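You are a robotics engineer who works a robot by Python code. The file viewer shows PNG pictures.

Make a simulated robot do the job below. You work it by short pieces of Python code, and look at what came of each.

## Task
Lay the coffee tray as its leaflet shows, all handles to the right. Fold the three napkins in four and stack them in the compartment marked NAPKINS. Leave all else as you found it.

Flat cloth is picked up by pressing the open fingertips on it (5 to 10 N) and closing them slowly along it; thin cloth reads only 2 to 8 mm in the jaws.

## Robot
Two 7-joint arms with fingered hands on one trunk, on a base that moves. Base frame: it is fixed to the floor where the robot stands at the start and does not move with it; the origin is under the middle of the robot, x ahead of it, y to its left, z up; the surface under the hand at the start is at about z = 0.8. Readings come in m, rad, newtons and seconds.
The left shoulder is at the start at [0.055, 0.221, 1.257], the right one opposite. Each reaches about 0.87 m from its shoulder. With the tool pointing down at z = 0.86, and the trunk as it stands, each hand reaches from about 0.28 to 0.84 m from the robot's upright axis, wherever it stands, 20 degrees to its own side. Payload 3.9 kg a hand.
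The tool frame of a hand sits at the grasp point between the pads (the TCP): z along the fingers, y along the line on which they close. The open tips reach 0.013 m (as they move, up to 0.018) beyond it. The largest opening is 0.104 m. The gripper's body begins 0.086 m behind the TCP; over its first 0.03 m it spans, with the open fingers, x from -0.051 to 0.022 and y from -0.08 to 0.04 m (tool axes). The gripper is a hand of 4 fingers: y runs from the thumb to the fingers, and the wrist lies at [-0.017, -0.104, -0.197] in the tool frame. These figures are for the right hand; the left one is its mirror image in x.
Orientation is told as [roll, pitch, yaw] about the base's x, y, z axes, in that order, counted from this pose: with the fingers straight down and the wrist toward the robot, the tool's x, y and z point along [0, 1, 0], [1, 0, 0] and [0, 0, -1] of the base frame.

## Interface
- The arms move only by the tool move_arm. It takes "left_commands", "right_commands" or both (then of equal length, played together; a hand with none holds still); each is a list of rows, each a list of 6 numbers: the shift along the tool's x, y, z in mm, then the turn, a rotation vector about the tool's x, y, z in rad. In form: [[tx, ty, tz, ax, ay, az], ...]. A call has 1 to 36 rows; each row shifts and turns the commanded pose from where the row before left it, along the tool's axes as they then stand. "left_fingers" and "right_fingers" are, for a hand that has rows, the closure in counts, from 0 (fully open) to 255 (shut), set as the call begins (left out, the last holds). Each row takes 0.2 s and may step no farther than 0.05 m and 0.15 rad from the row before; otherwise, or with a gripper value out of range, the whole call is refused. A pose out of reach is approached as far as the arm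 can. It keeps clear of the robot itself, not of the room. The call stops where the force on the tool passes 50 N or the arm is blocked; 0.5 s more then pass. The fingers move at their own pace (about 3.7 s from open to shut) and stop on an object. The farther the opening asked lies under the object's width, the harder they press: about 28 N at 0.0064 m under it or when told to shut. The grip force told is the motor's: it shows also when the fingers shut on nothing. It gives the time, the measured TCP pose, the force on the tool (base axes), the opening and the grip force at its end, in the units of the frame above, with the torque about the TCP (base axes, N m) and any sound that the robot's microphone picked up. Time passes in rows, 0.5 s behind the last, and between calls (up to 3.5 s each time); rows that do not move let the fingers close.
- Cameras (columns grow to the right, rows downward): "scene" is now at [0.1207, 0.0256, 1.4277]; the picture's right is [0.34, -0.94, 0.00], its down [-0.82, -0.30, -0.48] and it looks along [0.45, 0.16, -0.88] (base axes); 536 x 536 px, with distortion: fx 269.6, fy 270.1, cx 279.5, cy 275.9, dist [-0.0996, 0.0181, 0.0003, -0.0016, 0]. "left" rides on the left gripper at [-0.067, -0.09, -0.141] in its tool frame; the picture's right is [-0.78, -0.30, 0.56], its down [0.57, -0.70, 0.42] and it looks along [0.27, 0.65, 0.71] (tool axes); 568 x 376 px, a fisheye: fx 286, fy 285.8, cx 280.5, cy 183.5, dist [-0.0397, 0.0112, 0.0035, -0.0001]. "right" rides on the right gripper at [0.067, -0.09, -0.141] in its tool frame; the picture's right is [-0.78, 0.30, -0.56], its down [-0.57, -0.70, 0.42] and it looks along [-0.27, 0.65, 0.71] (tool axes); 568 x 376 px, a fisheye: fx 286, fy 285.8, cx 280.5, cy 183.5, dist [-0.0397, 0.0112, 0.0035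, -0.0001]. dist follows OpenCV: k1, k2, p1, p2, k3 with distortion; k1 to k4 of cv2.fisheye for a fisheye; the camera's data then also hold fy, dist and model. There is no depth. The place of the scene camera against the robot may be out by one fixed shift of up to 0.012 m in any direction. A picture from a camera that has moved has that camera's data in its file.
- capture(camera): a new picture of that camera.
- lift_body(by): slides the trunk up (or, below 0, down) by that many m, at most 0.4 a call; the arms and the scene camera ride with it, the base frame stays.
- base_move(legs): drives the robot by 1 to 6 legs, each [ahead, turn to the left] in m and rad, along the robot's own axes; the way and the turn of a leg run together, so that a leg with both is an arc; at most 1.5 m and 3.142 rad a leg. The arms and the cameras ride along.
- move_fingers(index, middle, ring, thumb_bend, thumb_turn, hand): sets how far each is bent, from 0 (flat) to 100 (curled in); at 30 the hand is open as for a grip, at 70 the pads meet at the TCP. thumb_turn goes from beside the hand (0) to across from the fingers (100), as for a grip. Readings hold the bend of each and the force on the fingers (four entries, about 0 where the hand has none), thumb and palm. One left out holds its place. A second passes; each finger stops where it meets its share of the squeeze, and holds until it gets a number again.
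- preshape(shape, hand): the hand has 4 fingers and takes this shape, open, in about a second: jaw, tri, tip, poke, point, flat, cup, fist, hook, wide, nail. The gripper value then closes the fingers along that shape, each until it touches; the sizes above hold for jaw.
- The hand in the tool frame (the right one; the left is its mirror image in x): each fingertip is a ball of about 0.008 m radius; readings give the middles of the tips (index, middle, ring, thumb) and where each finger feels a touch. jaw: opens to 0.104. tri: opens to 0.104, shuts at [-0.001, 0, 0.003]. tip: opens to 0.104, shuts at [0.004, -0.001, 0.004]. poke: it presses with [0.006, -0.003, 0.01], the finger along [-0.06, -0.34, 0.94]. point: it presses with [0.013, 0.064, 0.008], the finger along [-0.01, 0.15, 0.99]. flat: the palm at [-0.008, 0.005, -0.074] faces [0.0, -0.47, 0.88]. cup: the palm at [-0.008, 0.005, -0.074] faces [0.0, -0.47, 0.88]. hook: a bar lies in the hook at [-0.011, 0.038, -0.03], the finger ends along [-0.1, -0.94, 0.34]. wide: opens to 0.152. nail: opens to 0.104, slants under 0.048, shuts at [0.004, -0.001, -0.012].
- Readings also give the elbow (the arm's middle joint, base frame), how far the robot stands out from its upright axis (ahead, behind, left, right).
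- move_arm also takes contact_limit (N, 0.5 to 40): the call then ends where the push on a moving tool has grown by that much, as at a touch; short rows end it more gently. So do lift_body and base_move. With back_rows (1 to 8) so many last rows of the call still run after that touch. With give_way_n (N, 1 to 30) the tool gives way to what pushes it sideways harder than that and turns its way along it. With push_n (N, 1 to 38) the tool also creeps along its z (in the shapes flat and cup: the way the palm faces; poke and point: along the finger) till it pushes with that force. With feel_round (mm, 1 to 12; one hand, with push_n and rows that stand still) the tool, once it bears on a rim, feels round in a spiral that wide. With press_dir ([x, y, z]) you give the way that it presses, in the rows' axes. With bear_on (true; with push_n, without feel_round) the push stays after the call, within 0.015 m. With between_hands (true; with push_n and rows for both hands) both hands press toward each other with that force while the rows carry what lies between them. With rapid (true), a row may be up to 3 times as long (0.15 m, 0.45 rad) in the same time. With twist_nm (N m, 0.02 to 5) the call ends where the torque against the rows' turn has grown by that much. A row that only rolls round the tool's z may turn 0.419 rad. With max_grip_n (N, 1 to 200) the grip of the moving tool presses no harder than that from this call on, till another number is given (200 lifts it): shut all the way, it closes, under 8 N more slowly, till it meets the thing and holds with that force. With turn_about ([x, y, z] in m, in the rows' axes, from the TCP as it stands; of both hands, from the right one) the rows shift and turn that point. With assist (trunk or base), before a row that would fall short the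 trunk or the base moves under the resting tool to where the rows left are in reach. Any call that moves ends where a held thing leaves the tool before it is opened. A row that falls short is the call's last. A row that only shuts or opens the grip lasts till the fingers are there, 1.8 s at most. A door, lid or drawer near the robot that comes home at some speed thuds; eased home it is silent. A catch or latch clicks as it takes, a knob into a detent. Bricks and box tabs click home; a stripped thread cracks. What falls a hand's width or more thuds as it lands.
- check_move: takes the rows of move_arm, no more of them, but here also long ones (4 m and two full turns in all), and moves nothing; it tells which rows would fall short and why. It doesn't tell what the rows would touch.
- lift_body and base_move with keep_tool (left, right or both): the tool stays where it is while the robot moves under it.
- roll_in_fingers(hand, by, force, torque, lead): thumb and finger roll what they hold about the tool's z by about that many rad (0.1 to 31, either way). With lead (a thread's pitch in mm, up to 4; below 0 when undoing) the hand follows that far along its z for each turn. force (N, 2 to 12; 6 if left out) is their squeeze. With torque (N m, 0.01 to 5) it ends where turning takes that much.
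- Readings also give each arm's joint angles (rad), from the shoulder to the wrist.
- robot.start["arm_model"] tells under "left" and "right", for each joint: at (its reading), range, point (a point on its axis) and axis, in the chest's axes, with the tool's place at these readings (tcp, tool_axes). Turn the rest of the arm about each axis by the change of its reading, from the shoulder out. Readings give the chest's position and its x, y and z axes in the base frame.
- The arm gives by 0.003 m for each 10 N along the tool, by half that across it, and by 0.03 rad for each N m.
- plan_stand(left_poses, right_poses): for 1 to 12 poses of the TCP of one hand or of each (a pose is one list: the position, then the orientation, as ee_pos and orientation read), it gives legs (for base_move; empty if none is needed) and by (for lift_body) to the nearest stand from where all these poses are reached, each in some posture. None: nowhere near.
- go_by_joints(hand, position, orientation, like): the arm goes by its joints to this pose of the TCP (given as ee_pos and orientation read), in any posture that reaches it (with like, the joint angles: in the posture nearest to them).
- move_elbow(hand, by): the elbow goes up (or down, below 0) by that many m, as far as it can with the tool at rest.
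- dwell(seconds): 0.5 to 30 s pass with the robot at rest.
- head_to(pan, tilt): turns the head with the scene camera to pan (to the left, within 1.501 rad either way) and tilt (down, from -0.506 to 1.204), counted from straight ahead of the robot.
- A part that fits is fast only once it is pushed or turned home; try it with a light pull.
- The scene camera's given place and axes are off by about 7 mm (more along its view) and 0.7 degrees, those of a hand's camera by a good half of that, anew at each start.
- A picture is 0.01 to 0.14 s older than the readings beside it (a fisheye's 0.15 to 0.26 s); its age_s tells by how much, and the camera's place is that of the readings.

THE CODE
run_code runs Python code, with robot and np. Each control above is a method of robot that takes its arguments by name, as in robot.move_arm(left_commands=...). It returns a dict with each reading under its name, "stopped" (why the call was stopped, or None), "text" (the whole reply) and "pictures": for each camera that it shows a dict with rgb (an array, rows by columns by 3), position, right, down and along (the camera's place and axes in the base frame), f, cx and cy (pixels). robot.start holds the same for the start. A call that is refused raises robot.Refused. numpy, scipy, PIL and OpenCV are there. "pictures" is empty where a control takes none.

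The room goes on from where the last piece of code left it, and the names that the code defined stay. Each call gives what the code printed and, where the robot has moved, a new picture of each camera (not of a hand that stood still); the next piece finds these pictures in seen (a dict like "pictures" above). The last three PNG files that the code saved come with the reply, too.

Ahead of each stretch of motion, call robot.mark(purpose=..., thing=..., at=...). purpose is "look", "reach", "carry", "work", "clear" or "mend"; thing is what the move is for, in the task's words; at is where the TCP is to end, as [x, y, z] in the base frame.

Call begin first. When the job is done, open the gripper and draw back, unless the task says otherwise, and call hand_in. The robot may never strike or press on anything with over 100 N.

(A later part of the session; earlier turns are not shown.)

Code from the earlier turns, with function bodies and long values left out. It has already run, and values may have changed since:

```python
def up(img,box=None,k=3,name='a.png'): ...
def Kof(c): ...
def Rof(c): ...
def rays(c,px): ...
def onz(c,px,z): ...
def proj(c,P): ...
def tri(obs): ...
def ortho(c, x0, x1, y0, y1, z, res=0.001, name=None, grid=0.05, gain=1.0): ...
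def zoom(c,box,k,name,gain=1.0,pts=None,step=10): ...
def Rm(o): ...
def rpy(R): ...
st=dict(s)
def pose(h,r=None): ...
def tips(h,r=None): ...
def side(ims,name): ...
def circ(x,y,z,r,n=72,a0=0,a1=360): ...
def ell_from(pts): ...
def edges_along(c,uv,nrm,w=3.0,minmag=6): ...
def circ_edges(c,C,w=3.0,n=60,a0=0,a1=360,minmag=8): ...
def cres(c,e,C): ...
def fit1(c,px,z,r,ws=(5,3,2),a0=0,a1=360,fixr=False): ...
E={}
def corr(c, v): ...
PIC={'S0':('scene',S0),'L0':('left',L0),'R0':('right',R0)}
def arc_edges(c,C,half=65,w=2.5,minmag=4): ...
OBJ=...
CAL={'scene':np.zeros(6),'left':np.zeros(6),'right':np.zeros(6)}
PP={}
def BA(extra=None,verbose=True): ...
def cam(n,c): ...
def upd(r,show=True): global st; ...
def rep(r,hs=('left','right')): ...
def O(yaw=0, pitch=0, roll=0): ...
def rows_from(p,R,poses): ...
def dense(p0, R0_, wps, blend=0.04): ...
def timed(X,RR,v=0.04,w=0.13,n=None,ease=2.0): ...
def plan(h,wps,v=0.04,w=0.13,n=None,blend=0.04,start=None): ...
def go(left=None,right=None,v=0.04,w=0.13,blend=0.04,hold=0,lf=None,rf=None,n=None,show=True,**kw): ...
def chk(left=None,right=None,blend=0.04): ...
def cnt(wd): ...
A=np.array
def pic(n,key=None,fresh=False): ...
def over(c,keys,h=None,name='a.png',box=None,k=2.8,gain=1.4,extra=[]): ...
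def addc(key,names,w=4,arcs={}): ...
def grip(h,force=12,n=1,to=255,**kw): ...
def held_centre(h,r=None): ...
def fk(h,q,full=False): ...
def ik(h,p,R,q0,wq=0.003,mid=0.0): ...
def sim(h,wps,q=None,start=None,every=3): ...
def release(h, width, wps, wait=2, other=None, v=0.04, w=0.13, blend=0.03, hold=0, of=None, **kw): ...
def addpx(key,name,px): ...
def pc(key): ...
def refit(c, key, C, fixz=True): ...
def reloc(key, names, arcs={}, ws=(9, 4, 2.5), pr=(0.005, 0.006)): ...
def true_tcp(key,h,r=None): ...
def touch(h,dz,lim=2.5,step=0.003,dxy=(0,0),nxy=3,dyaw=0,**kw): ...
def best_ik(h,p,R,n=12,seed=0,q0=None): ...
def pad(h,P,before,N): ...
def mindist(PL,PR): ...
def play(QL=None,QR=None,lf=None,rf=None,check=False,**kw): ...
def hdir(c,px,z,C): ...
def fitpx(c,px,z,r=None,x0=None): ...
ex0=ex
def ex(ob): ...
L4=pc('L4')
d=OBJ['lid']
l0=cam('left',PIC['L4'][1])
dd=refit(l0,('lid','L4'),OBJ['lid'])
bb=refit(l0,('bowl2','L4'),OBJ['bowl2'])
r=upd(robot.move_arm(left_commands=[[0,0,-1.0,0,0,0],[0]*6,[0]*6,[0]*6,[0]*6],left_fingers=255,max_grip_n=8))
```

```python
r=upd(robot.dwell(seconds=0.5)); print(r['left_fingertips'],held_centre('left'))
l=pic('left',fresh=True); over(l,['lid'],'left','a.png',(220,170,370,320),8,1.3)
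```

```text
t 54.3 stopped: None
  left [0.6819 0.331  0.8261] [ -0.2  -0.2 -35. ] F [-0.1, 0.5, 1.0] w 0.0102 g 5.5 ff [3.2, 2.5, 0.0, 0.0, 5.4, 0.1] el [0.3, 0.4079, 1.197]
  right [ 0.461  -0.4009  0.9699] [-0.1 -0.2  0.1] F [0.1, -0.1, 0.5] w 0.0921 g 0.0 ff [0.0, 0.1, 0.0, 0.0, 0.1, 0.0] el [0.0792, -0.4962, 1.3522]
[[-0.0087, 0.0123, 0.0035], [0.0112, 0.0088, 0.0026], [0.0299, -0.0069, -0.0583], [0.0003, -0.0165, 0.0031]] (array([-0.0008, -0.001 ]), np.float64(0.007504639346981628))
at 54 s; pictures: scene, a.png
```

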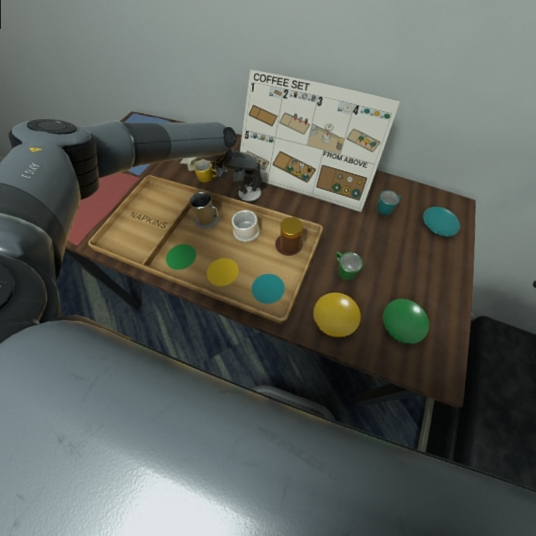

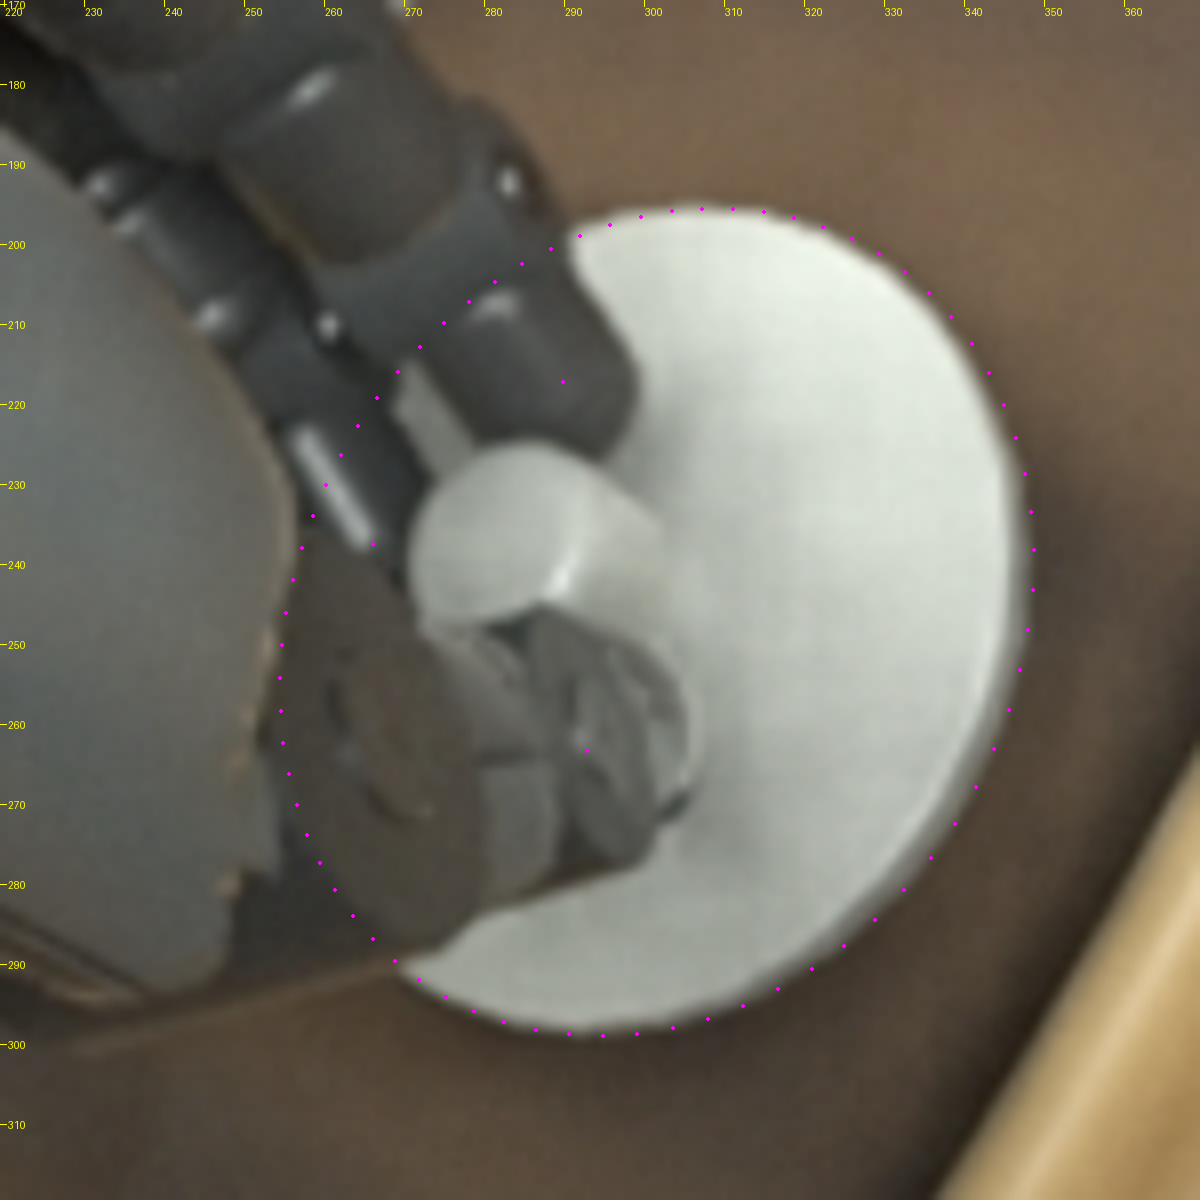

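```python
p,R=pose('left'); b=OBJ['bowl2']
robot.mark(purpose='carry',thing='sugar bowl lid',at=[b[0],b[1],.874])
r=go(left=[(A([p[0],p[1],.915]),O(-35)),(A([bb[0],bb[1],.915]),O(-35)),(A([bb[0],bb[1],.890]),O(-35))],v=0.028,blend=0.035,hold=1)
l=pic('left','L5',fresh=True); over(l,['bowl2','m_white'],'left','a.png',(220,150,400,330),7,1.0)
```

```text
t 57.0 stopped: None
  left [0.5411 0.2795 0.8897] [ -0.2   0.2 -35. ] F [0.0, 0.1, -0.3] w 0.0076 g 8.1 ff [4.3, 3.3, 0.1, 0.1, 6.9, 0.0] el [0.2018, 0.487, 1.2769]
  right [ 0.4608 -0.4009  0.97  ] [-0.1 -0.3  0.1] F [-0.1, -0.2, 0.3] w 0.0921 g 0.1 ff [0.0, 0.0, 0.1, 0.0, 0.0, 0.0] el [0.0792, -0.4962, 1.3522]
  > left joints allow a turn about the tool's z of: [0.0, 0.0]
at 57 s; pictures: scene, left, a.png
```

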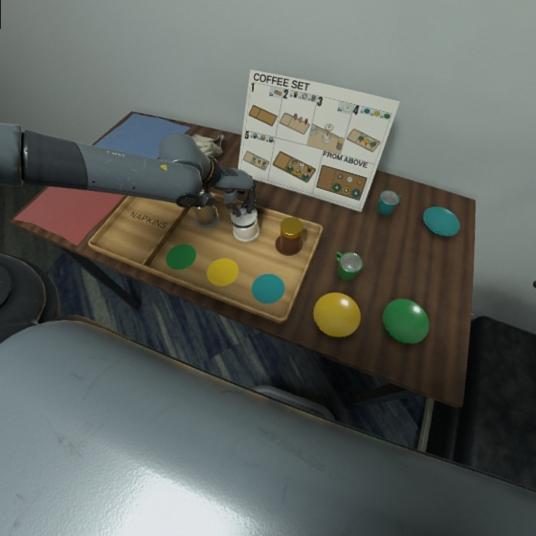

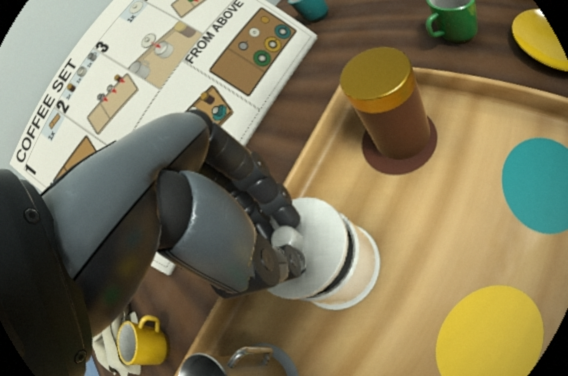

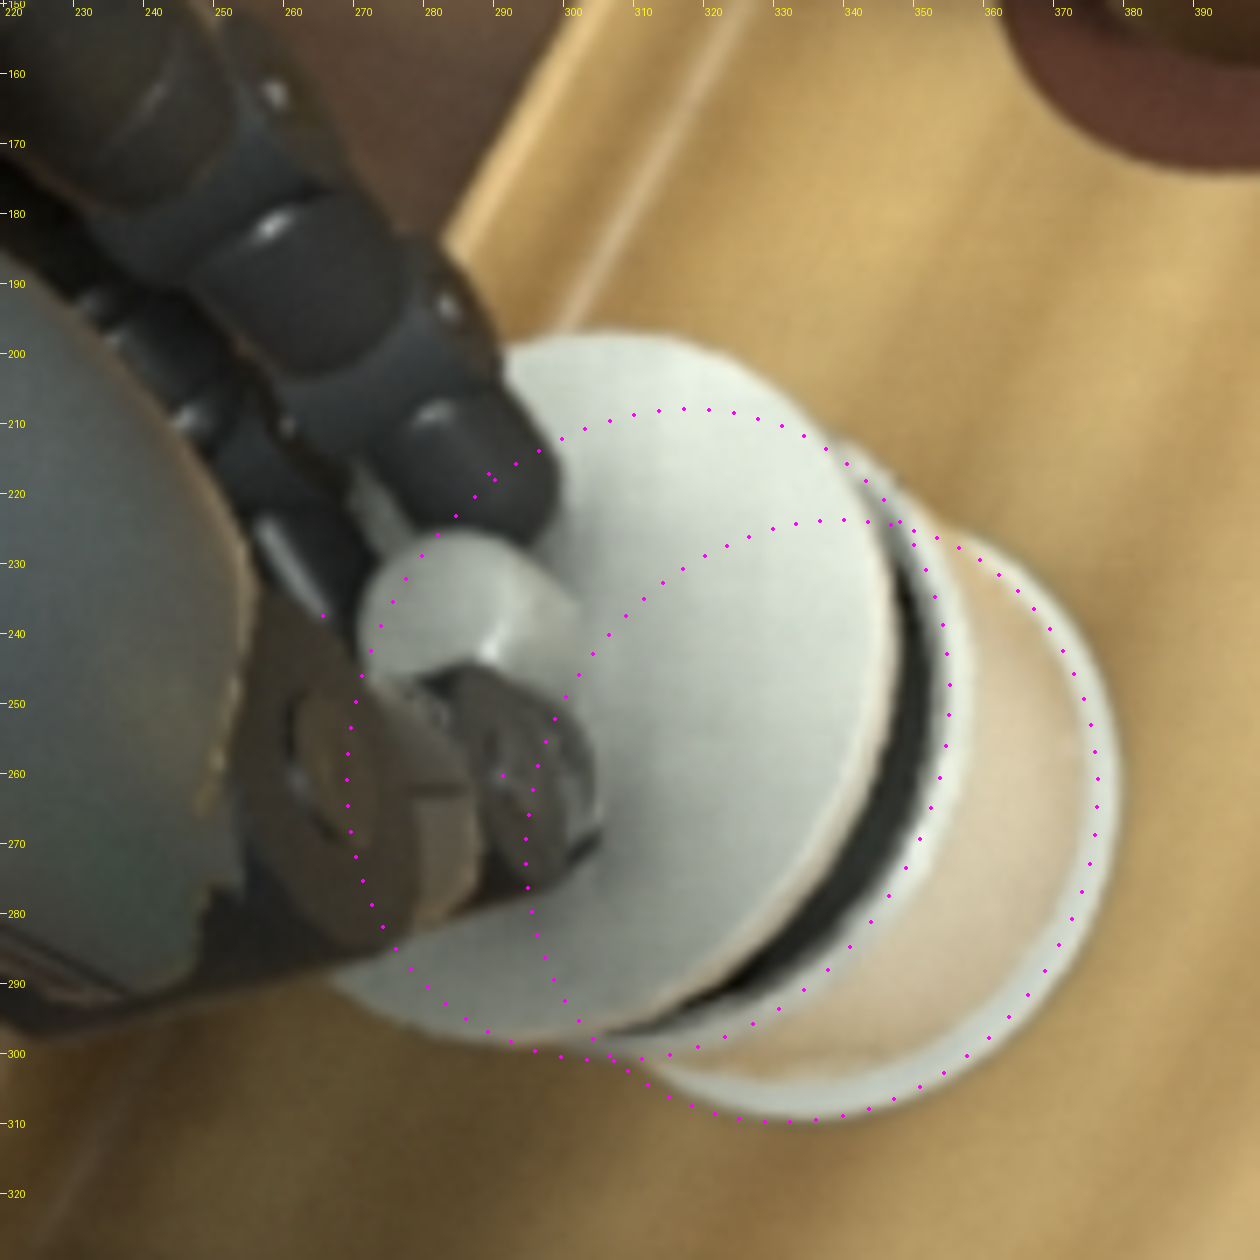

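```python
l5=reloc('L5',['m_white','m_yellow','m_teal','m_brown'],arcs={'m_white':(130,250),'m_brown':(60,200)},ws=(4,2.5))
lid=[(293,198.6),(305,196.7),(318,198.8),(330,205),(340,215),(346,228),(348,243),(346,260),(339,275),(328,287),(314,295.5),(298,298.7),(283,297.3),(268,290.5)]
rim=[(341,213),(349,220.5),(355.5,232),(358.3,246),(357,262),(351.5,277),(342,289),(330,297),(318,300.5)]
print([(z,fitpx(l5,lid,z)) for z in (.870,.873,.876)])
print([(z,fitpx(l5,rim,z,.0342)) for z in (.852,.855,.858)],OBJ['bowl2'],true_tcp('L5','left'))
```

```text
L5 [-0.0015  0.0011  0.0018  0.0003 -0.0014  0.0003] rms 0.07052319583384775
[(0.87, (array([0.5431, 0.2809, 0.0353]), 0.0009)), (0.873, (array([0.5411, 0.2808, 0.0346]), 0.0009)), (0.876, (array([0.5391, 0.2808, 0.034 ]), 0.0009))]
[(0.852, (array([0.541 , 0.2804, 0.0342]), 0.0005)), (0.855, (array([0.5399, 0.2806, 0.0342]), 0.0005)), (0.858, (array([0.5388, 0.2807, 0.0342]), 0.0008))] [0.5403 0.2799 0.8548 0.0339] [0.5432 0.2809 0.8889]
at 57 s; pictures: none, as the robot has not moved
```

```python
r=touch('left',0.026,2.0,0.002,(-0.0013,-0.0004))
l=pic('left',fresh=True); over(l,['bowl2'],'left','a.png',(220,150,400,330),6,1.0)
```

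```text
t 59.4 stopped: stopped in row 9 (left hand): the force on the tool changed by as much as was asked; the commanded pose now lies on the row's line, as far along as the tool got
  left [0.5406 0.2795 0.8755] [ -0.2   0.1 -35.1] F [0.2, 0.0, 0.4] w 0.0076 g 8.2 ff [5.7, 2.6, 0.0, 0.0, 7.2, 0.0] el [0.204, 0.4859, 1.2679]
  right [ 0.461  -0.4008  0.9699] [-0.1 -0.2  0.1] F [-0.1, 0.0, 0.3] w 0.0921 g 0.1 ff [0.0, 0.0, 0.1, 0.0, 0.1, 0.1] el [0.0792, -0.4962, 1.3522]
  > left joints allow a turn about the tool's z of: [0.0, -2.618]
  > stopped in row 9 (left hand): the force on the tool changed by as much as was asked; the commanded pose now lies on the row's line, as far along as the tool got
at 59 s; pictures: scene, left, a.png
```

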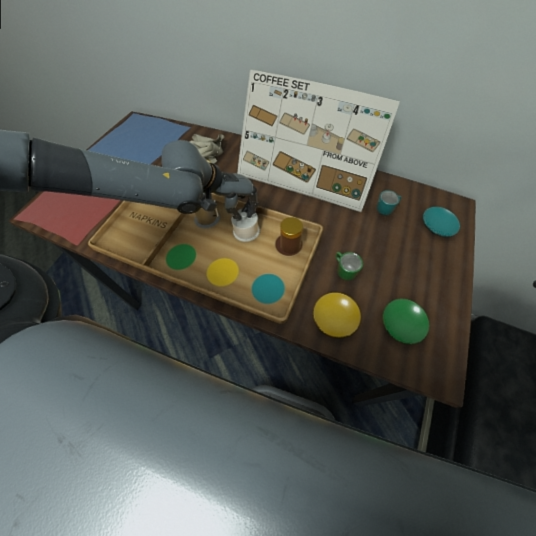

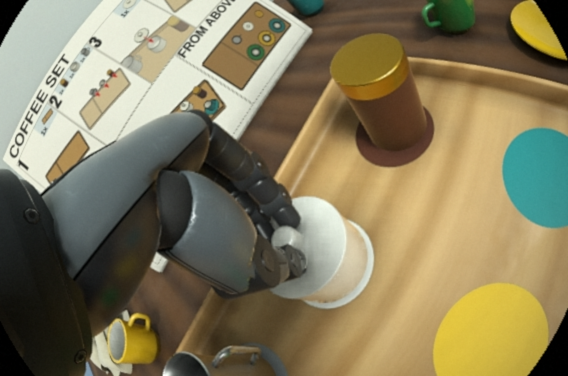

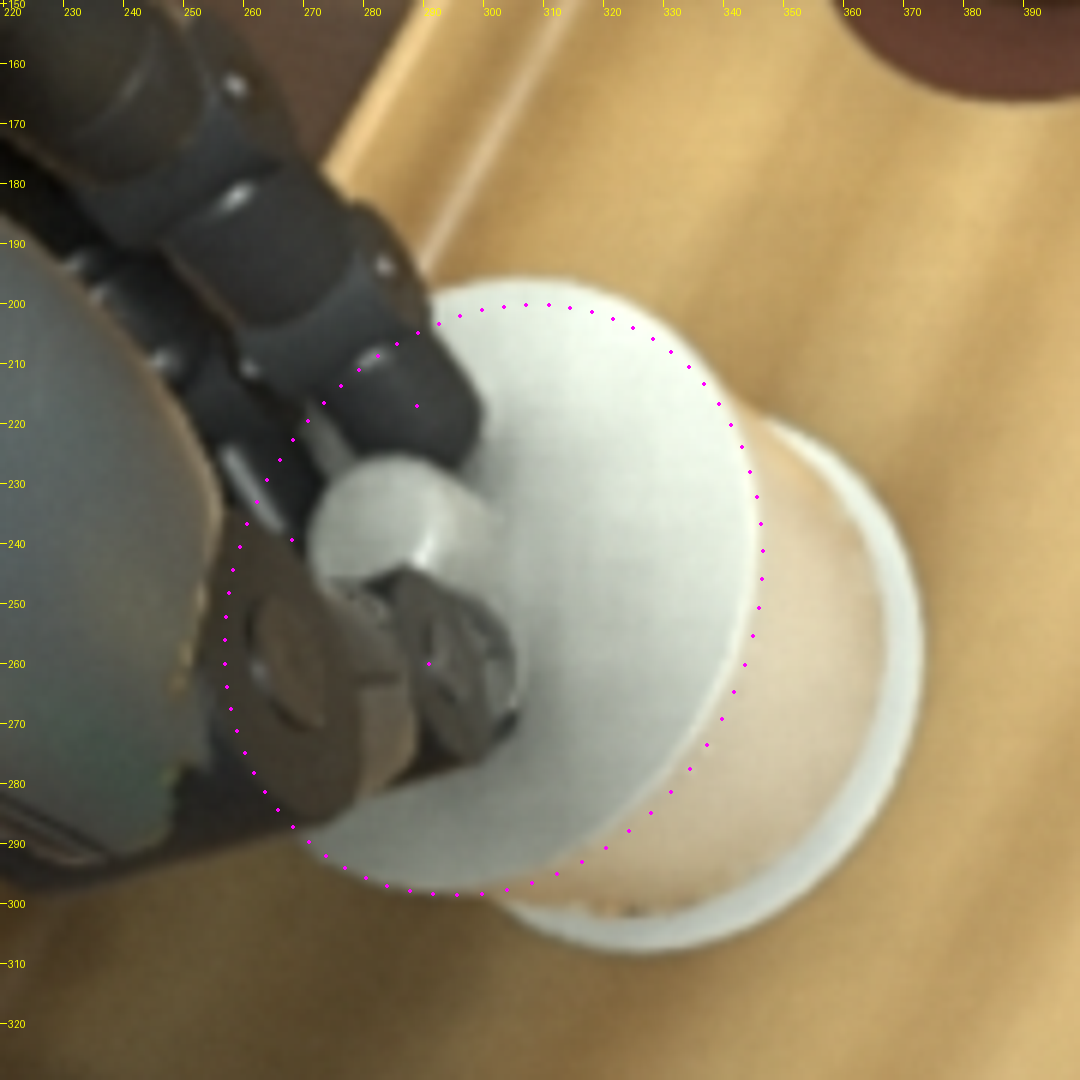

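```python
S1=cam('scene',PIC['S1'][1])
zoom(S1,(80,165,330,330),6,'a.png',1.0)
zoom(pc('L1'),(240,90,568,376),4.5,'b.png',1.0)
zoom(pc('L0'),(330,0,568,330),4.5,'c.png',1.0)
```

```text
at 59 s; pictures: a.png, b.png, c.png
```

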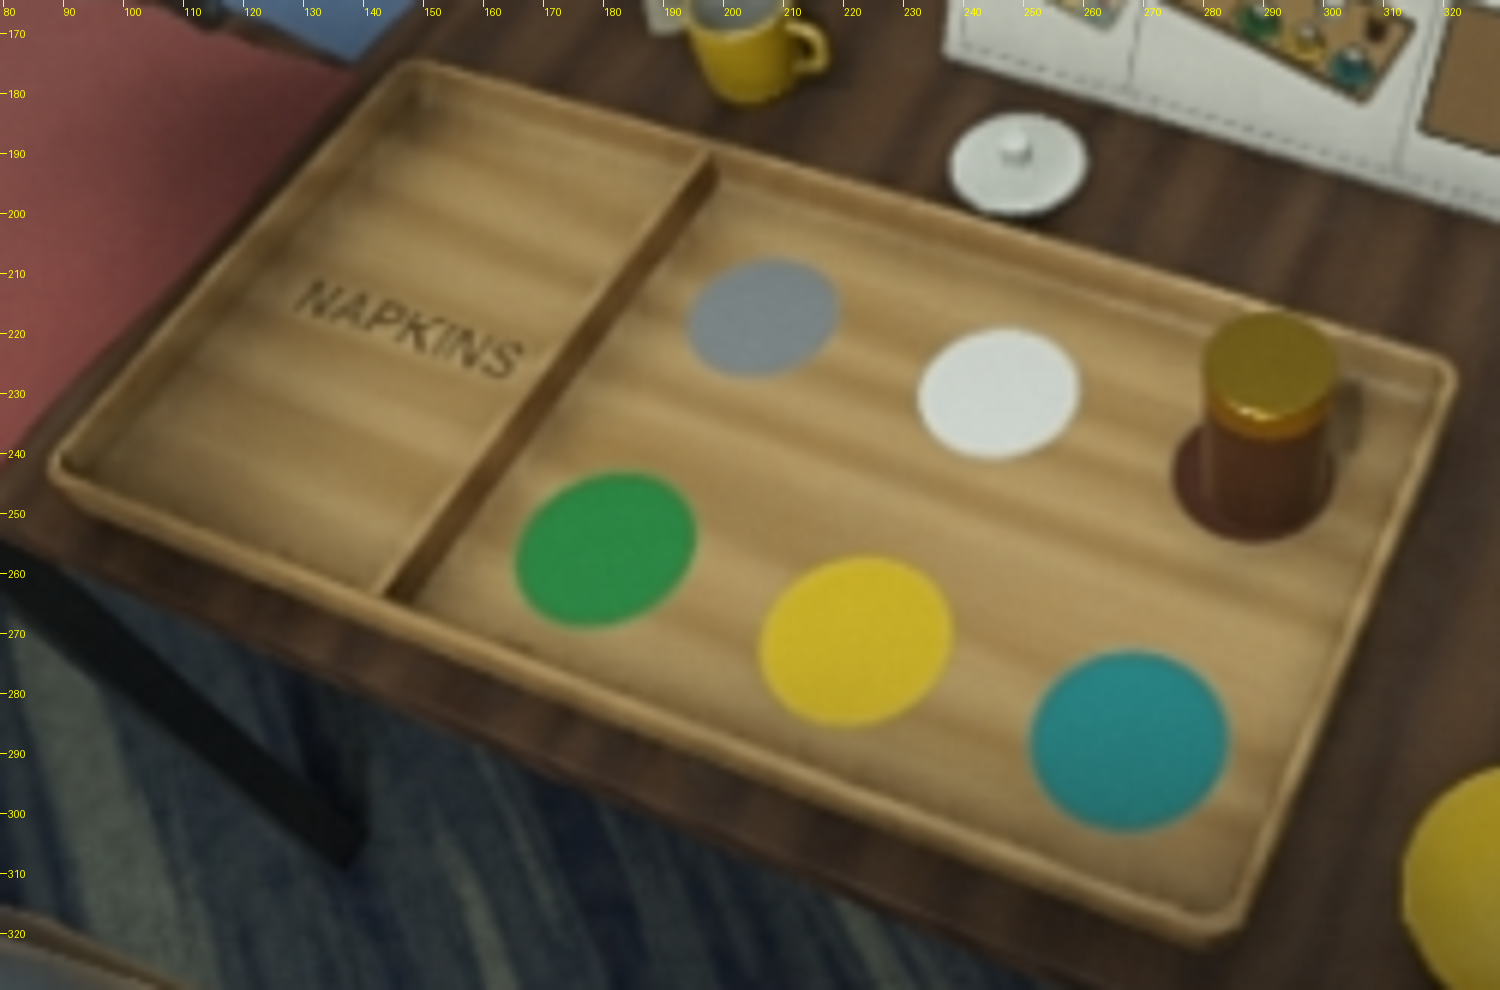

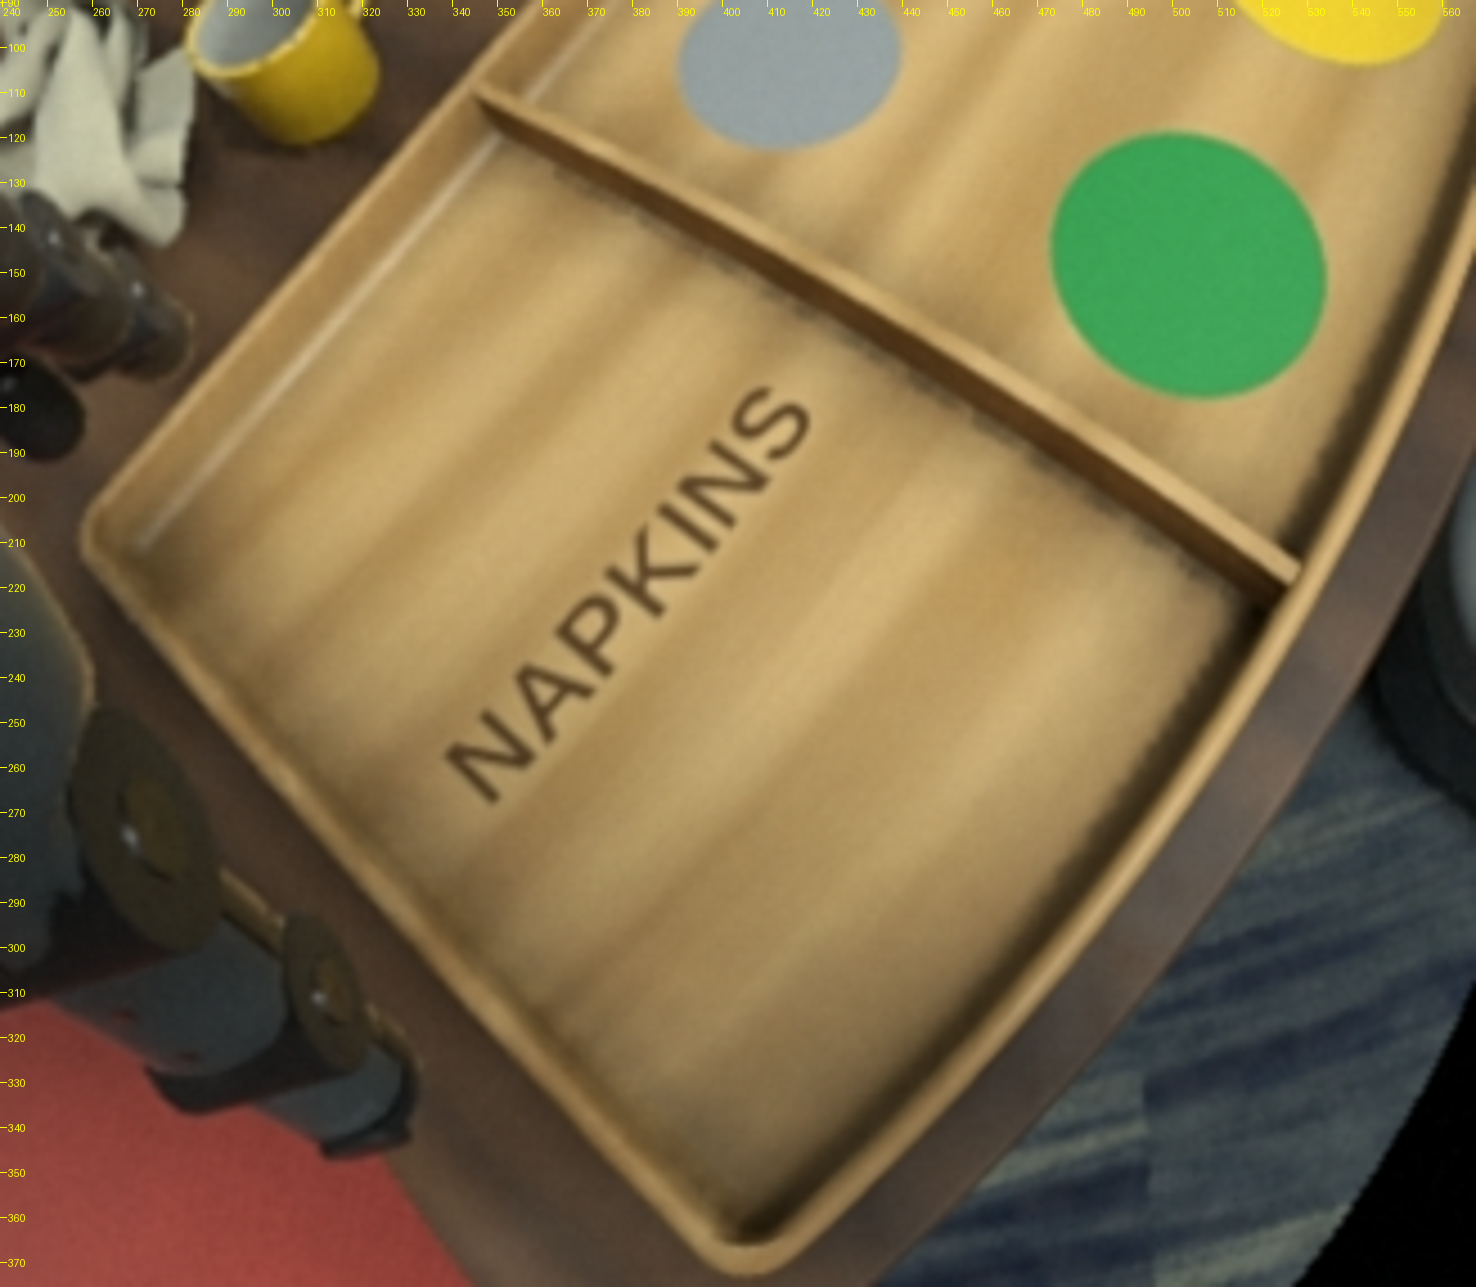

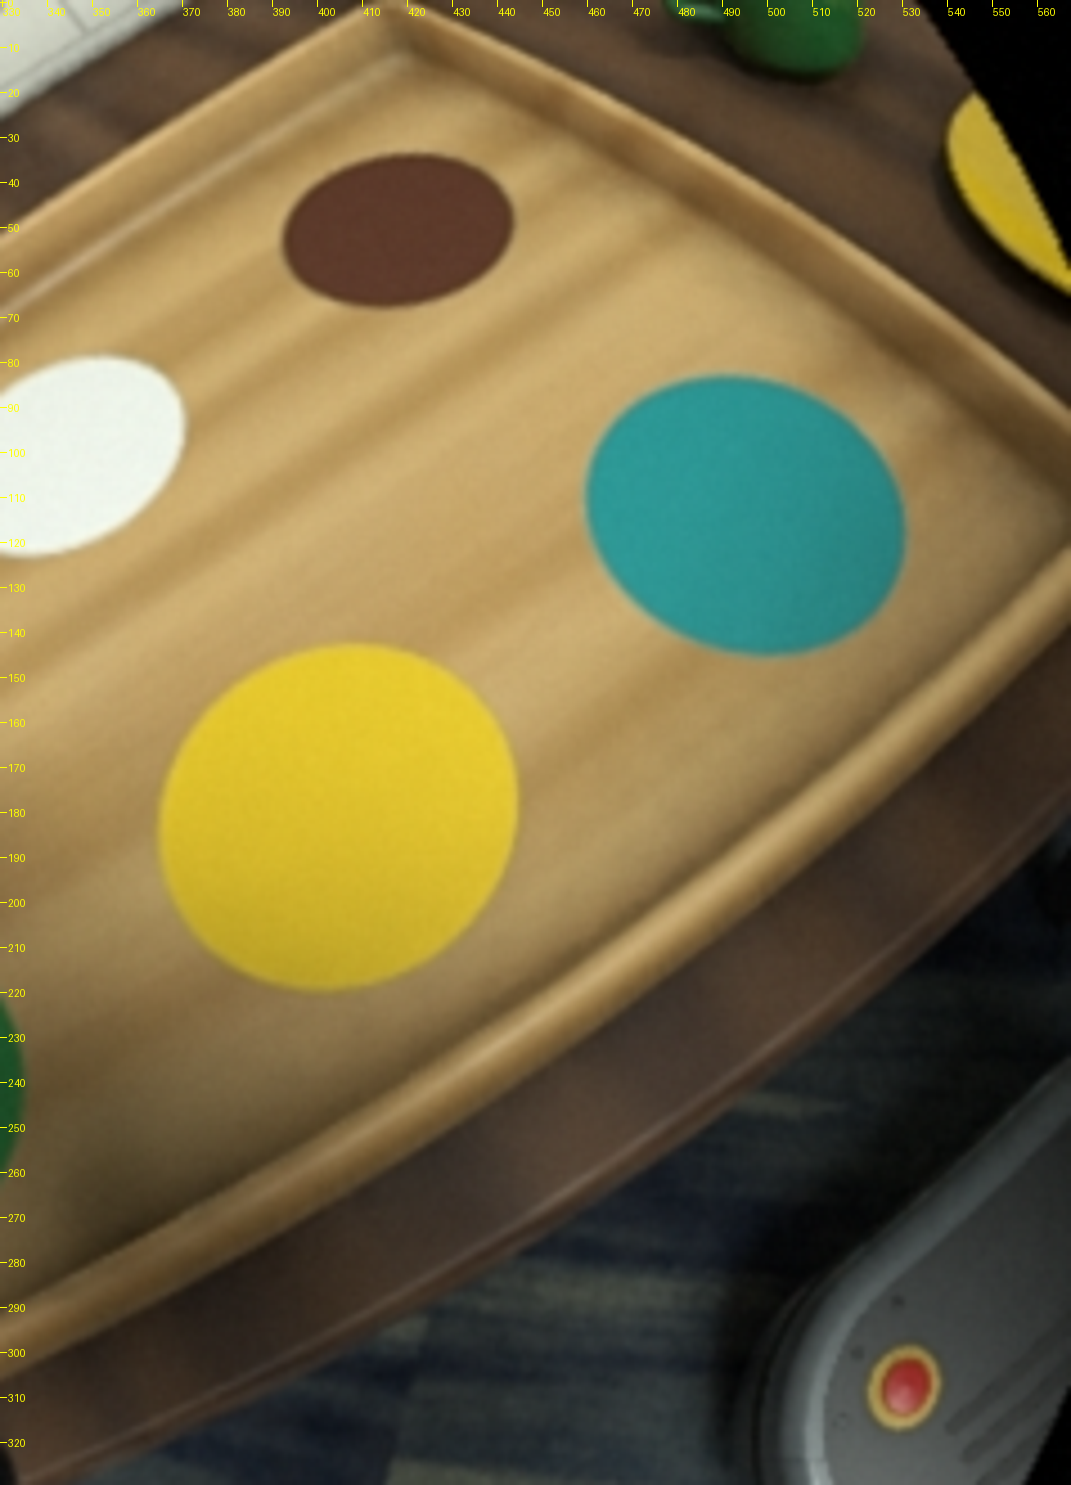

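```python
L1=pc('L1'); L0c=pc('L0')
print('div far',tri([(S1,(197.3,189.5)),(L1,(345.5,110))]))
print('div near',tri([(S1,(143,262.7)),(L1,(527,217))]))
print('corner near-left',tri([(S1,(88.7,242.7)),(L1,(405,369.5))]))
print('corner far-left',tri([(S1,(148,175.3)),(L1,(259,208))]))
ang=np.arctan2(*(OBJ['m_green'][:2]-OBJ['m_teal'][:2])[::-1])-np.pi/2; TX=A([np.cos(ang),np.sin(ang)]); TY=A([-np.sin(ang),np.cos(ang)]); T0=OBJ['m_teal'][:2].copy()
def tf(P): P=np.array(P)[...,:2]-T0; return np.stack([P@TX,P@TY],-1)
print(np.degrees(ang))
for z in(.822,.826,.83):
    print(z,'near inner S',tf(onz(S1,[(200,285),(240,301),(275,315.5)],z)).round(4).tolist(),'L0',tf(onz(L0c,[(450,220),(520,163)],z)).round(4).tolist(),'L1',tf(onz(L1,[(480,290),(550,174)],z)).round(4).tolist())
    print('  right inner S',tf(onz(S1,[(286,310),(300,276)],z)).round(4).tolist(),'L0 mid',tf(onz(L0c,[(500,47),(550,82)],z)).round(4).tolist(),'div',tf(onz(L1,[(450,166),(527,217)],z)).round(4).tolist(),'left',tf(onz(L1,[(300,255),(380,341)],z)).round(4).tolist(),'far',tf(onz(L1,[(300,157)],z)).round(4).tolist())
ts=OBJ['s_teal']; mt=OBJ['m_teal']
wr=[(A([ts[0],ts[1],.90]),O(0)),(A([ts[0],ts[1],.812]),O(0))]
chk(right=wr); q=sim('right',wr)
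wr=[(A([ts[0],ts[1],.91]),O(0)),(A([mt[0],mt[1],.92]),O(43)),(A([mt[0],mt[1],.82]),O(43))]; q=sim('right',wr,q)
```

```text
div far (array([0.6228, 0.4774, 0.8249]), [0.18584332122255737, 0.38517832132838287])
div near (array([0.3392, 0.4852, 0.8267]), [0.49969393640813775, 1.1859365880316721])
corner near-left (array([0.3432, 0.6762, 0.826 ]), [0.23259695305735092, 0.5614427009644324])
corner far-left (array([0.6292, 0.6664, 0.8261]), [0.05796555158383134, 0.12870104964760545])
-1.8549475910712219
0.822 near inner S [[-0.0629, 0.1543], [-0.0643, 0.0434], [-0.0669, -0.0478]] L0 [[-0.0669, 0.1165], [-0.0654, 0.0308]] L1 [[-0.0679, 0.4134], [-0.0686, 0.2658]]
  right inner S [[-0.0448, -0.0665], [0.0523, -0.0663]] L0 mid [[0.0532, -0.0709], [-0.0233, -0.0729]] div [[0.0411, 0.3255], [-0.067, 0.3247]] left [[0.1179, 0.5173], [-0.0256, 0.5162]] far [[0.2271, 0.4234]]
0.826 near inner S [[-0.0642, 0.1523], [-0.0656, 0.0422], [-0.0682, -0.0484]] L0 [[-0.0681, 0.1172], [-0.0666, 0.0329]] L1 [[-0.0678, 0.4139], [-0.0685, 0.2684]]
  right inner S [[-0.0463, -0.067], [0.0501, -0.0668]] L0 mid [[0.05, -0.0671], [-0.0253, -0.069]] div [[0.0397, 0.3272], [-0.0669, 0.3265]] left [[0.1155, 0.5164], [-0.0261, 0.5153]] far [[0.2232, 0.4238]]
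0.83 near inner S [[-0.0656, 0.1503], [-0.067, 0.041], [-0.0696, -0.049]] L0 [[-0.0692, 0.1178], [-0.0678, 0.035]] L1 [[-0.0677, 0.4144], [-0.0684, 0.2709]]
  right inner S [[-0.0478, -0.0675], [0.048, -0.0673]] L0 mid [[0.0467, -0.0632], [-0.0272, -0.0651]] div [[0.0383, 0.329], [-0.0668, 0.3282]] left [[0.113, 0.5155], [-0.0266, 0.5145]] far [[0.2193, 0.4242]]
13 right hand would fall short: row 11, 12 (row 11: joint 7 at its end (1 is at the shoulder); short by 0.015 m and 0.0 rad; another posture of the arm reaches the last pose; with assist the robot looks for a place from which the rows are in reach)
right fingertips at the last pose, as now bent (base frame): [[0.827, -0.238, 0.808], [0.827, -0.261, 0.808], [0.765, -0.28, 0.866], [0.716, -0.25, 0.81]]
0 [ 0.47  -0.397  0.968] [-0. -0.  0.] [ 1.07  1.97 -1.55  1.99 -1.69  0.41 -2.72] 0.0001 [ 0.09 -0.5   1.35]
3 [ 0.564 -0.351  0.947] [-0. -0.  0.] [ 1.09  1.61 -1.44  1.73 -1.83  0.56 -2.55] 0.0 [ 0.18 -0.49  1.3 ]
6 [ 0.668 -0.301  0.924] [-0. -0.  0.] [ 1.19  1.22 -1.47  1.31 -1.79  0.61 -2.61] 0.0001 [ 0.28 -0.44  1.26]
9 [ 0.766 -0.254  0.889] [0. 0. 0.] [ 1.19  0.73 -1.41  0.64 -1.6   0.61 -2.95] 0.0002 [ 0.35 -0.34  1.2 ]
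10 [ 0.773 -0.25   0.851] [0. 0. 0.] [ 1.15  0.62 -1.4   0.49 -1.57  0.54 -3.  ] 0.0051 [ 0.35 -0.31  1.18]
11 [ 0.773 -0.25   0.822] [0. 0. 0.] [ 1.12  0.56 -1.42  0.42 -1.57  0.48 -3.  ] 0.011 [ 0.35 -0.3   1.16]
12 [ 0.773 -0.25   0.812] [0. 0. 0.] [ 1.1   0.54 -1.43  0.4  -1.57  0.46 -3.  ] 0.0132 [ 0.35 -0.3   1.16]
0 [ 0.766 -0.248  0.825] [-1. -2. -2.] [ 1.12  0.58 -1.43  0.44 -1.58  0.48 -2.97] 0.0002 [ 0.35 -0.3   1.16]
3 [ 0.745 -0.221  0.911] [0. 0. 3.] [ 1.25  0.83 -1.48  0.88 -1.67  0.63 -2.79] 0.0 [ 0.34 -0.36  1.22]
6 [ 0.663 -0.133  0.913] [ 0.  0. 12.] [ 1.35  0.94 -1.6   1.33 -1.89  0.63 -2.44] 0.0 [ 0.33 -0.38  1.26]
9 [ 0.582 -0.045  0.915] [ 0.  0. 22.] [ 1.43  0.9  -1.65  1.62 -2.09  0.69 -2.18] 0.0 [ 0.34 -0.36  1.27]
12 [0.5   0.043 0.917] [ 0.  0. 31.] [ 1.49  0.76 -1.65  1.78 -2.22  0.79 -2.  ] 0.0 [ 0.36 -0.32  1.28]
15 [0.418 0.131 0.919] [ 0.  0. 40.] [ 1.58  0.52 -1.66  1.82 -2.27  0.87 -1.88] 0.0 [ 0.38 -0.25  1.28]
18 [0.394 0.157 0.83 ] [ 0.  0. 43.] [ 1.47  0.31 -1.77  1.66 -2.46  0.81 -1.76] 0.0 [ 0.38 -0.2   1.23]
19 [0.394 0.157 0.82 ] [ 0.  0. 43.] [ 1.46  0.29 -1.79  1.64 -2.48  0.8  -1.75] 0.0 [ 0.38 -0.2   1.22]
at 59 s; pictures: scene
```

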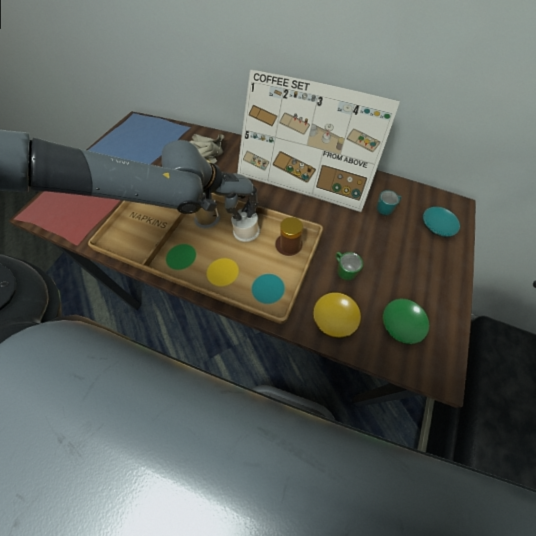

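```python
qr=A(st['right_joint angles'])
for tgt,yaw in (([.7725,-.2505,.93],0),([.72,-.28,.96],0)):
    qn,e=ik('right',A(tgt),O(yaw),A([1.0,0.9,-1.3,1.2,1.0,-0.8,0.5]),mid=0.002); print(qn.round(2),e)
    for t in np.linspace(0,1,11):
        p,R,pts,_=fk('right',qr+(qn-qr)*t,True); print(round(t,1),p.round(3),R[:,2].round(2),R[:,1].round(2),pts[5].round(2))
print([q.round(2) for q in best_ik('right',[.7725,-.2505,.812],O(0),10)])
print(onz(pc('R5'),[(286,76.5)],.80),onz(S1,[(475,199.5),(462,406),(132,111),(10,221)],.80))
```

```text
[ 1.1   0.78 -1.21  1.09  0.98 -0.8   0.72] 1.8850596773456824e-05
0.0 [ 0.461 -0.401  0.97 ] [ 0. -0. -1.] [1. 0. 0.] [ 0.36 -0.42  1.17]
0.1 [ 0.53  -0.339  1.007] [ 0.15  0.44 -0.88] [ 0.94 -0.34 -0.01] [ 0.4  -0.4   1.17]
0.2 [ 0.601 -0.299  1.061] [ 0.37  0.74 -0.56] [ 0.78 -0.57 -0.24] [ 0.44 -0.39  1.18]
0.3 [ 0.667 -0.288  1.115] [ 0.61  0.78 -0.15] [ 0.59 -0.57 -0.57] [ 0.48 -0.38  1.19]
0.4 [ 0.725 -0.303  1.156] [0.81 0.55 0.2 ] [ 0.42 -0.31 -0.85] [ 0.51 -0.36  1.2 ]
0.5 [ 0.77  -0.331  1.169] [0.93 0.13 0.35] [ 0.33  0.12 -0.94] [ 0.55 -0.35  1.2 ]
0.6 [ 0.799 -0.359  1.151] [ 0.92 -0.31  0.22] [ 0.36  0.53 -0.77] [ 0.58 -0.34  1.2 ]
0.7 [ 0.812 -0.371  1.106] [ 0.79 -0.6  -0.12] [ 0.5   0.75 -0.42] [ 0.61 -0.33  1.19]
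0.8 [ 0.811 -0.357  1.045] [ 0.55 -0.63 -0.54] [ 0.71  0.7  -0.08] [ 0.63 -0.31  1.17]
0.9 [ 0.797 -0.315  0.983] [ 0.27 -0.4  -0.88] [0.91 0.4  0.1 ] [ 0.65 -0.29  1.15]
1.0 [ 0.772 -0.251  0.93 ] [-0.  0. -1.] [ 1.  0. -0.] [ 0.67 -0.27  1.13]
[ 1.01  1.04 -1.15  1.46  0.94 -0.87  0.82] 4.788243027008431e-05
0.0 [ 0.461 -0.401  0.97 ] [ 0. -0. -1.] [1. 0. 0.] [ 0.36 -0.42  1.17]
0.1 [ 0.521 -0.334  1.01 ] [ 0.15  0.45 -0.88] [ 0.94 -0.34 -0.02] [ 0.39 -0.4   1.18]
0.2 [ 0.582 -0.291  1.065] [ 0.36  0.75 -0.55] [ 0.79 -0.56 -0.25] [ 0.42 -0.39  1.19]
0.3 [ 0.64  -0.279  1.121] [ 0.6   0.79 -0.13] [ 0.59 -0.55 -0.59] [ 0.45 -0.37  1.2 ]
0.4 [ 0.69  -0.295  1.162] [0.81 0.55 0.21] [ 0.42 -0.28 -0.87] [ 0.48 -0.36  1.2 ]
0.5 [ 0.728 -0.326  1.176] [0.93 0.13 0.34] [ 0.32  0.15 -0.93] [ 0.51 -0.35  1.21]
0.6 [ 0.753 -0.356  1.16 ] [ 0.93 -0.3   0.21] [ 0.35  0.56 -0.75] [ 0.54 -0.34  1.21]
0.7 [ 0.762 -0.373  1.118] [ 0.8  -0.58 -0.14] [ 0.49  0.77 -0.4 ] [ 0.56 -0.33  1.2 ]
0.8 [ 0.758 -0.365  1.063] [ 0.56 -0.61 -0.56] [ 0.71  0.7  -0.06] [ 0.58 -0.32  1.19]
0.9 [ 0.743 -0.333  1.007] [ 0.27 -0.38 -0.88] [0.91 0.4  0.1 ] [ 0.6  -0.31  1.18]
1.0 [ 0.72 -0.28  0.96] [-0.  0. -1.] [ 1.  0. -0.] [ 0.62 -0.3   1.16]
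[array([ 0.99,  0.46, -1.13,  0.62,  0.93, -0.59,  0.54]), array([ 1.15,  0.39, -2.33,  0.14, -0.27,  0.45,  2.83]), array([ 1.19, -0.01,  1.95,  0.62,  2.23,  0.59,  2.29])]
[[ 0.9229 -0.3673  0.8   ]] [[ 0.9255 -0.3664  0.8   ]
 [ 0.2725 -0.3409  0.8   ]
 [ 0.9794  1.0114  0.8   ]
 [ 0.3311  1.0381  0.8   ]]
at 59 s; pictures: none, as the robot has not moved
```

```python
p,R=pose('left')
robot.mark(purpose='clear',thing='sugar bowl lid',at=[.44,.42,.97])
r=release('left',.06,[(p+[0,0,.06],R),(A([.44,.42,.97]),O(-35))],wait=3)
ts=OBJ['s_teal']
robot.mark(purpose='reach',thing='teal saucer',at=[ts[0],ts[1],.812])
r=upd(robot.preshape(shape='wide',hand='right'),False); print(r['right_fingertips'],r['right_bend'],r['right_grip_width'])
tgt=A([ts[0]-.005,ts[1]-.003,.90])
qn,e=ik('right',tgt,O(0),A([1.0,0.7,-1.2,1.0,1.0,-0.8,0.7]),mid=0.002)
try:
    r=upd(robot.go_by_joints(hand='right',position=tgt.tolist(),orientation=[0,0,0],like=qn.tolist())); print(r['right_joint angles'])
except robot.Refused as e: print('refused',e)
```

```text
t 63.3 stopped: None
  left [0.4391 0.4195 0.9701] [  0.1   0.1 -34.8] F [0.1, -0.1, -0.3] w 0.0619 g 0.0 ff [0.0, 0.1, 0.0, 0.1, 0.0, 0.0] el [0.0661, 0.4938, 1.357]
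  right [ 0.4611 -0.4009  0.9698] [-0.1 -0.2  0.1] F [0.0, -0.1, 0.2] w 0.0921 g 0.0 ff [0.0, 0.0, 0.0, 0.0, 0.0, 0.0] el [0.0792, -0.4962, 1.3522]
  > left joints allow a turn about the tool's z of: [2.967, 0.0]
[[0.0143, 0.0819, -0.014], [-0.0114, 0.0834, -0.0125], [-0.036, 0.0734, -0.0121], [0.0002, -0.0844, -0.0136]] [15.0, 16.0, 21.0, 0.0, 96.0] 0.151
t 68.3 stopped: None
  left [0.4392 0.42   0.9701] [  0.    0.2 -34.7] F [0.0, -0.1, -0.1] w 0.0619 g 0.1 ff [0.1, 0.1, 0.0, 0.0, 0.0, 0.1] el [0.067, 0.4941, 1.357]
  right [ 0.7674 -0.2533  0.9   ] [ 0.1  0.2 -0.3] F [0.0, 0.0, 0.4] w 0.152 g 0.0 ff [0.0, 0.0, 0.0, 0.0, 0.0, 0.0] el [0.327, -0.3511, 1.1619]
[1.014, 0.726, -1.122, 1.047, 0.901, -0.789, 0.698]
at 68 s; pictures: scene, right, left
```

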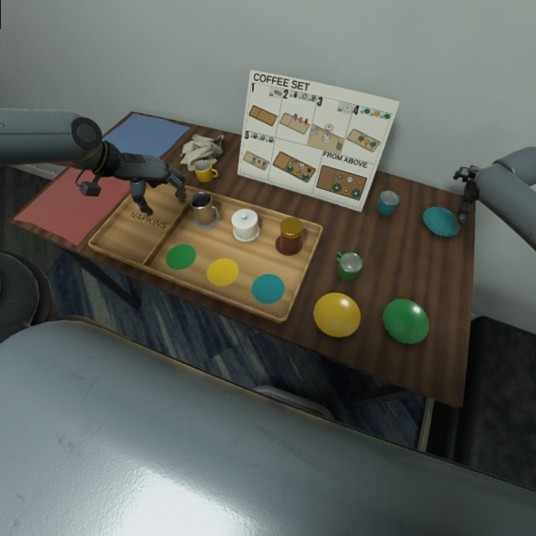

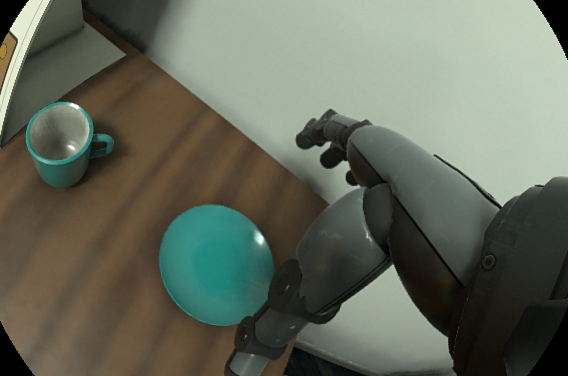

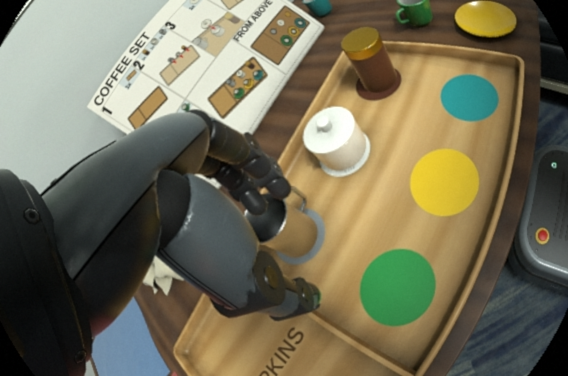

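```python
c=pic('right','R6'); l=pic('left','L6')
PP['R6']=np.zeros(6)
addc('R6',['s_teal'],7,arcs={'s_teal':(-60,170)}); 
addpx('R6','tcup_top',[(26,135),(30,119),(41,107),(56,101),(72,102),(86,111),(93,125),(93,141),(85,155),(71,163),(54,164.5),(39,159),(29,148)])
addc('L6',['m_teal','m_yellow','m_green','s_yellow'],4)
BA(ex,False)
for k in('s_teal','s_yellow','s_green','tcup_top','jar_bot','m_teal'): print(k,OBJ[k])
addc('R6',['s_teal'],2.5,arcs={'s_teal':(-60,170)})
tt=refit(cam('right',PIC['R6'][1]),('s_teal','R6'),OBJ['s_teal']); print(tt,PP['R6'])
over(pc('R6'),['s_teal','tcup_top'],'right','a.png',(0,80,380,376),4,1.3)
```

```text
s_teal [ 0.7721 -0.2506  0.8137  0.0561]
s_yellow [ 0.3825 -0.0233  0.8137  0.056 ]
s_green [ 0.4216 -0.1847  0.8137  0.0558]
tcup_top [ 0.764  -0.0785  0.8526  0.0294]
jar_bot [0.6823 0.0229 0.7997 0.0277]
m_teal [0.3939 0.1569 0.8053 0.0416]
[ 0.7703 -0.2509] [ 0.0003 -0.0009 -0.0005  0.0034  0.0012 -0.0043]
at 68 s; pictures: a.png
```

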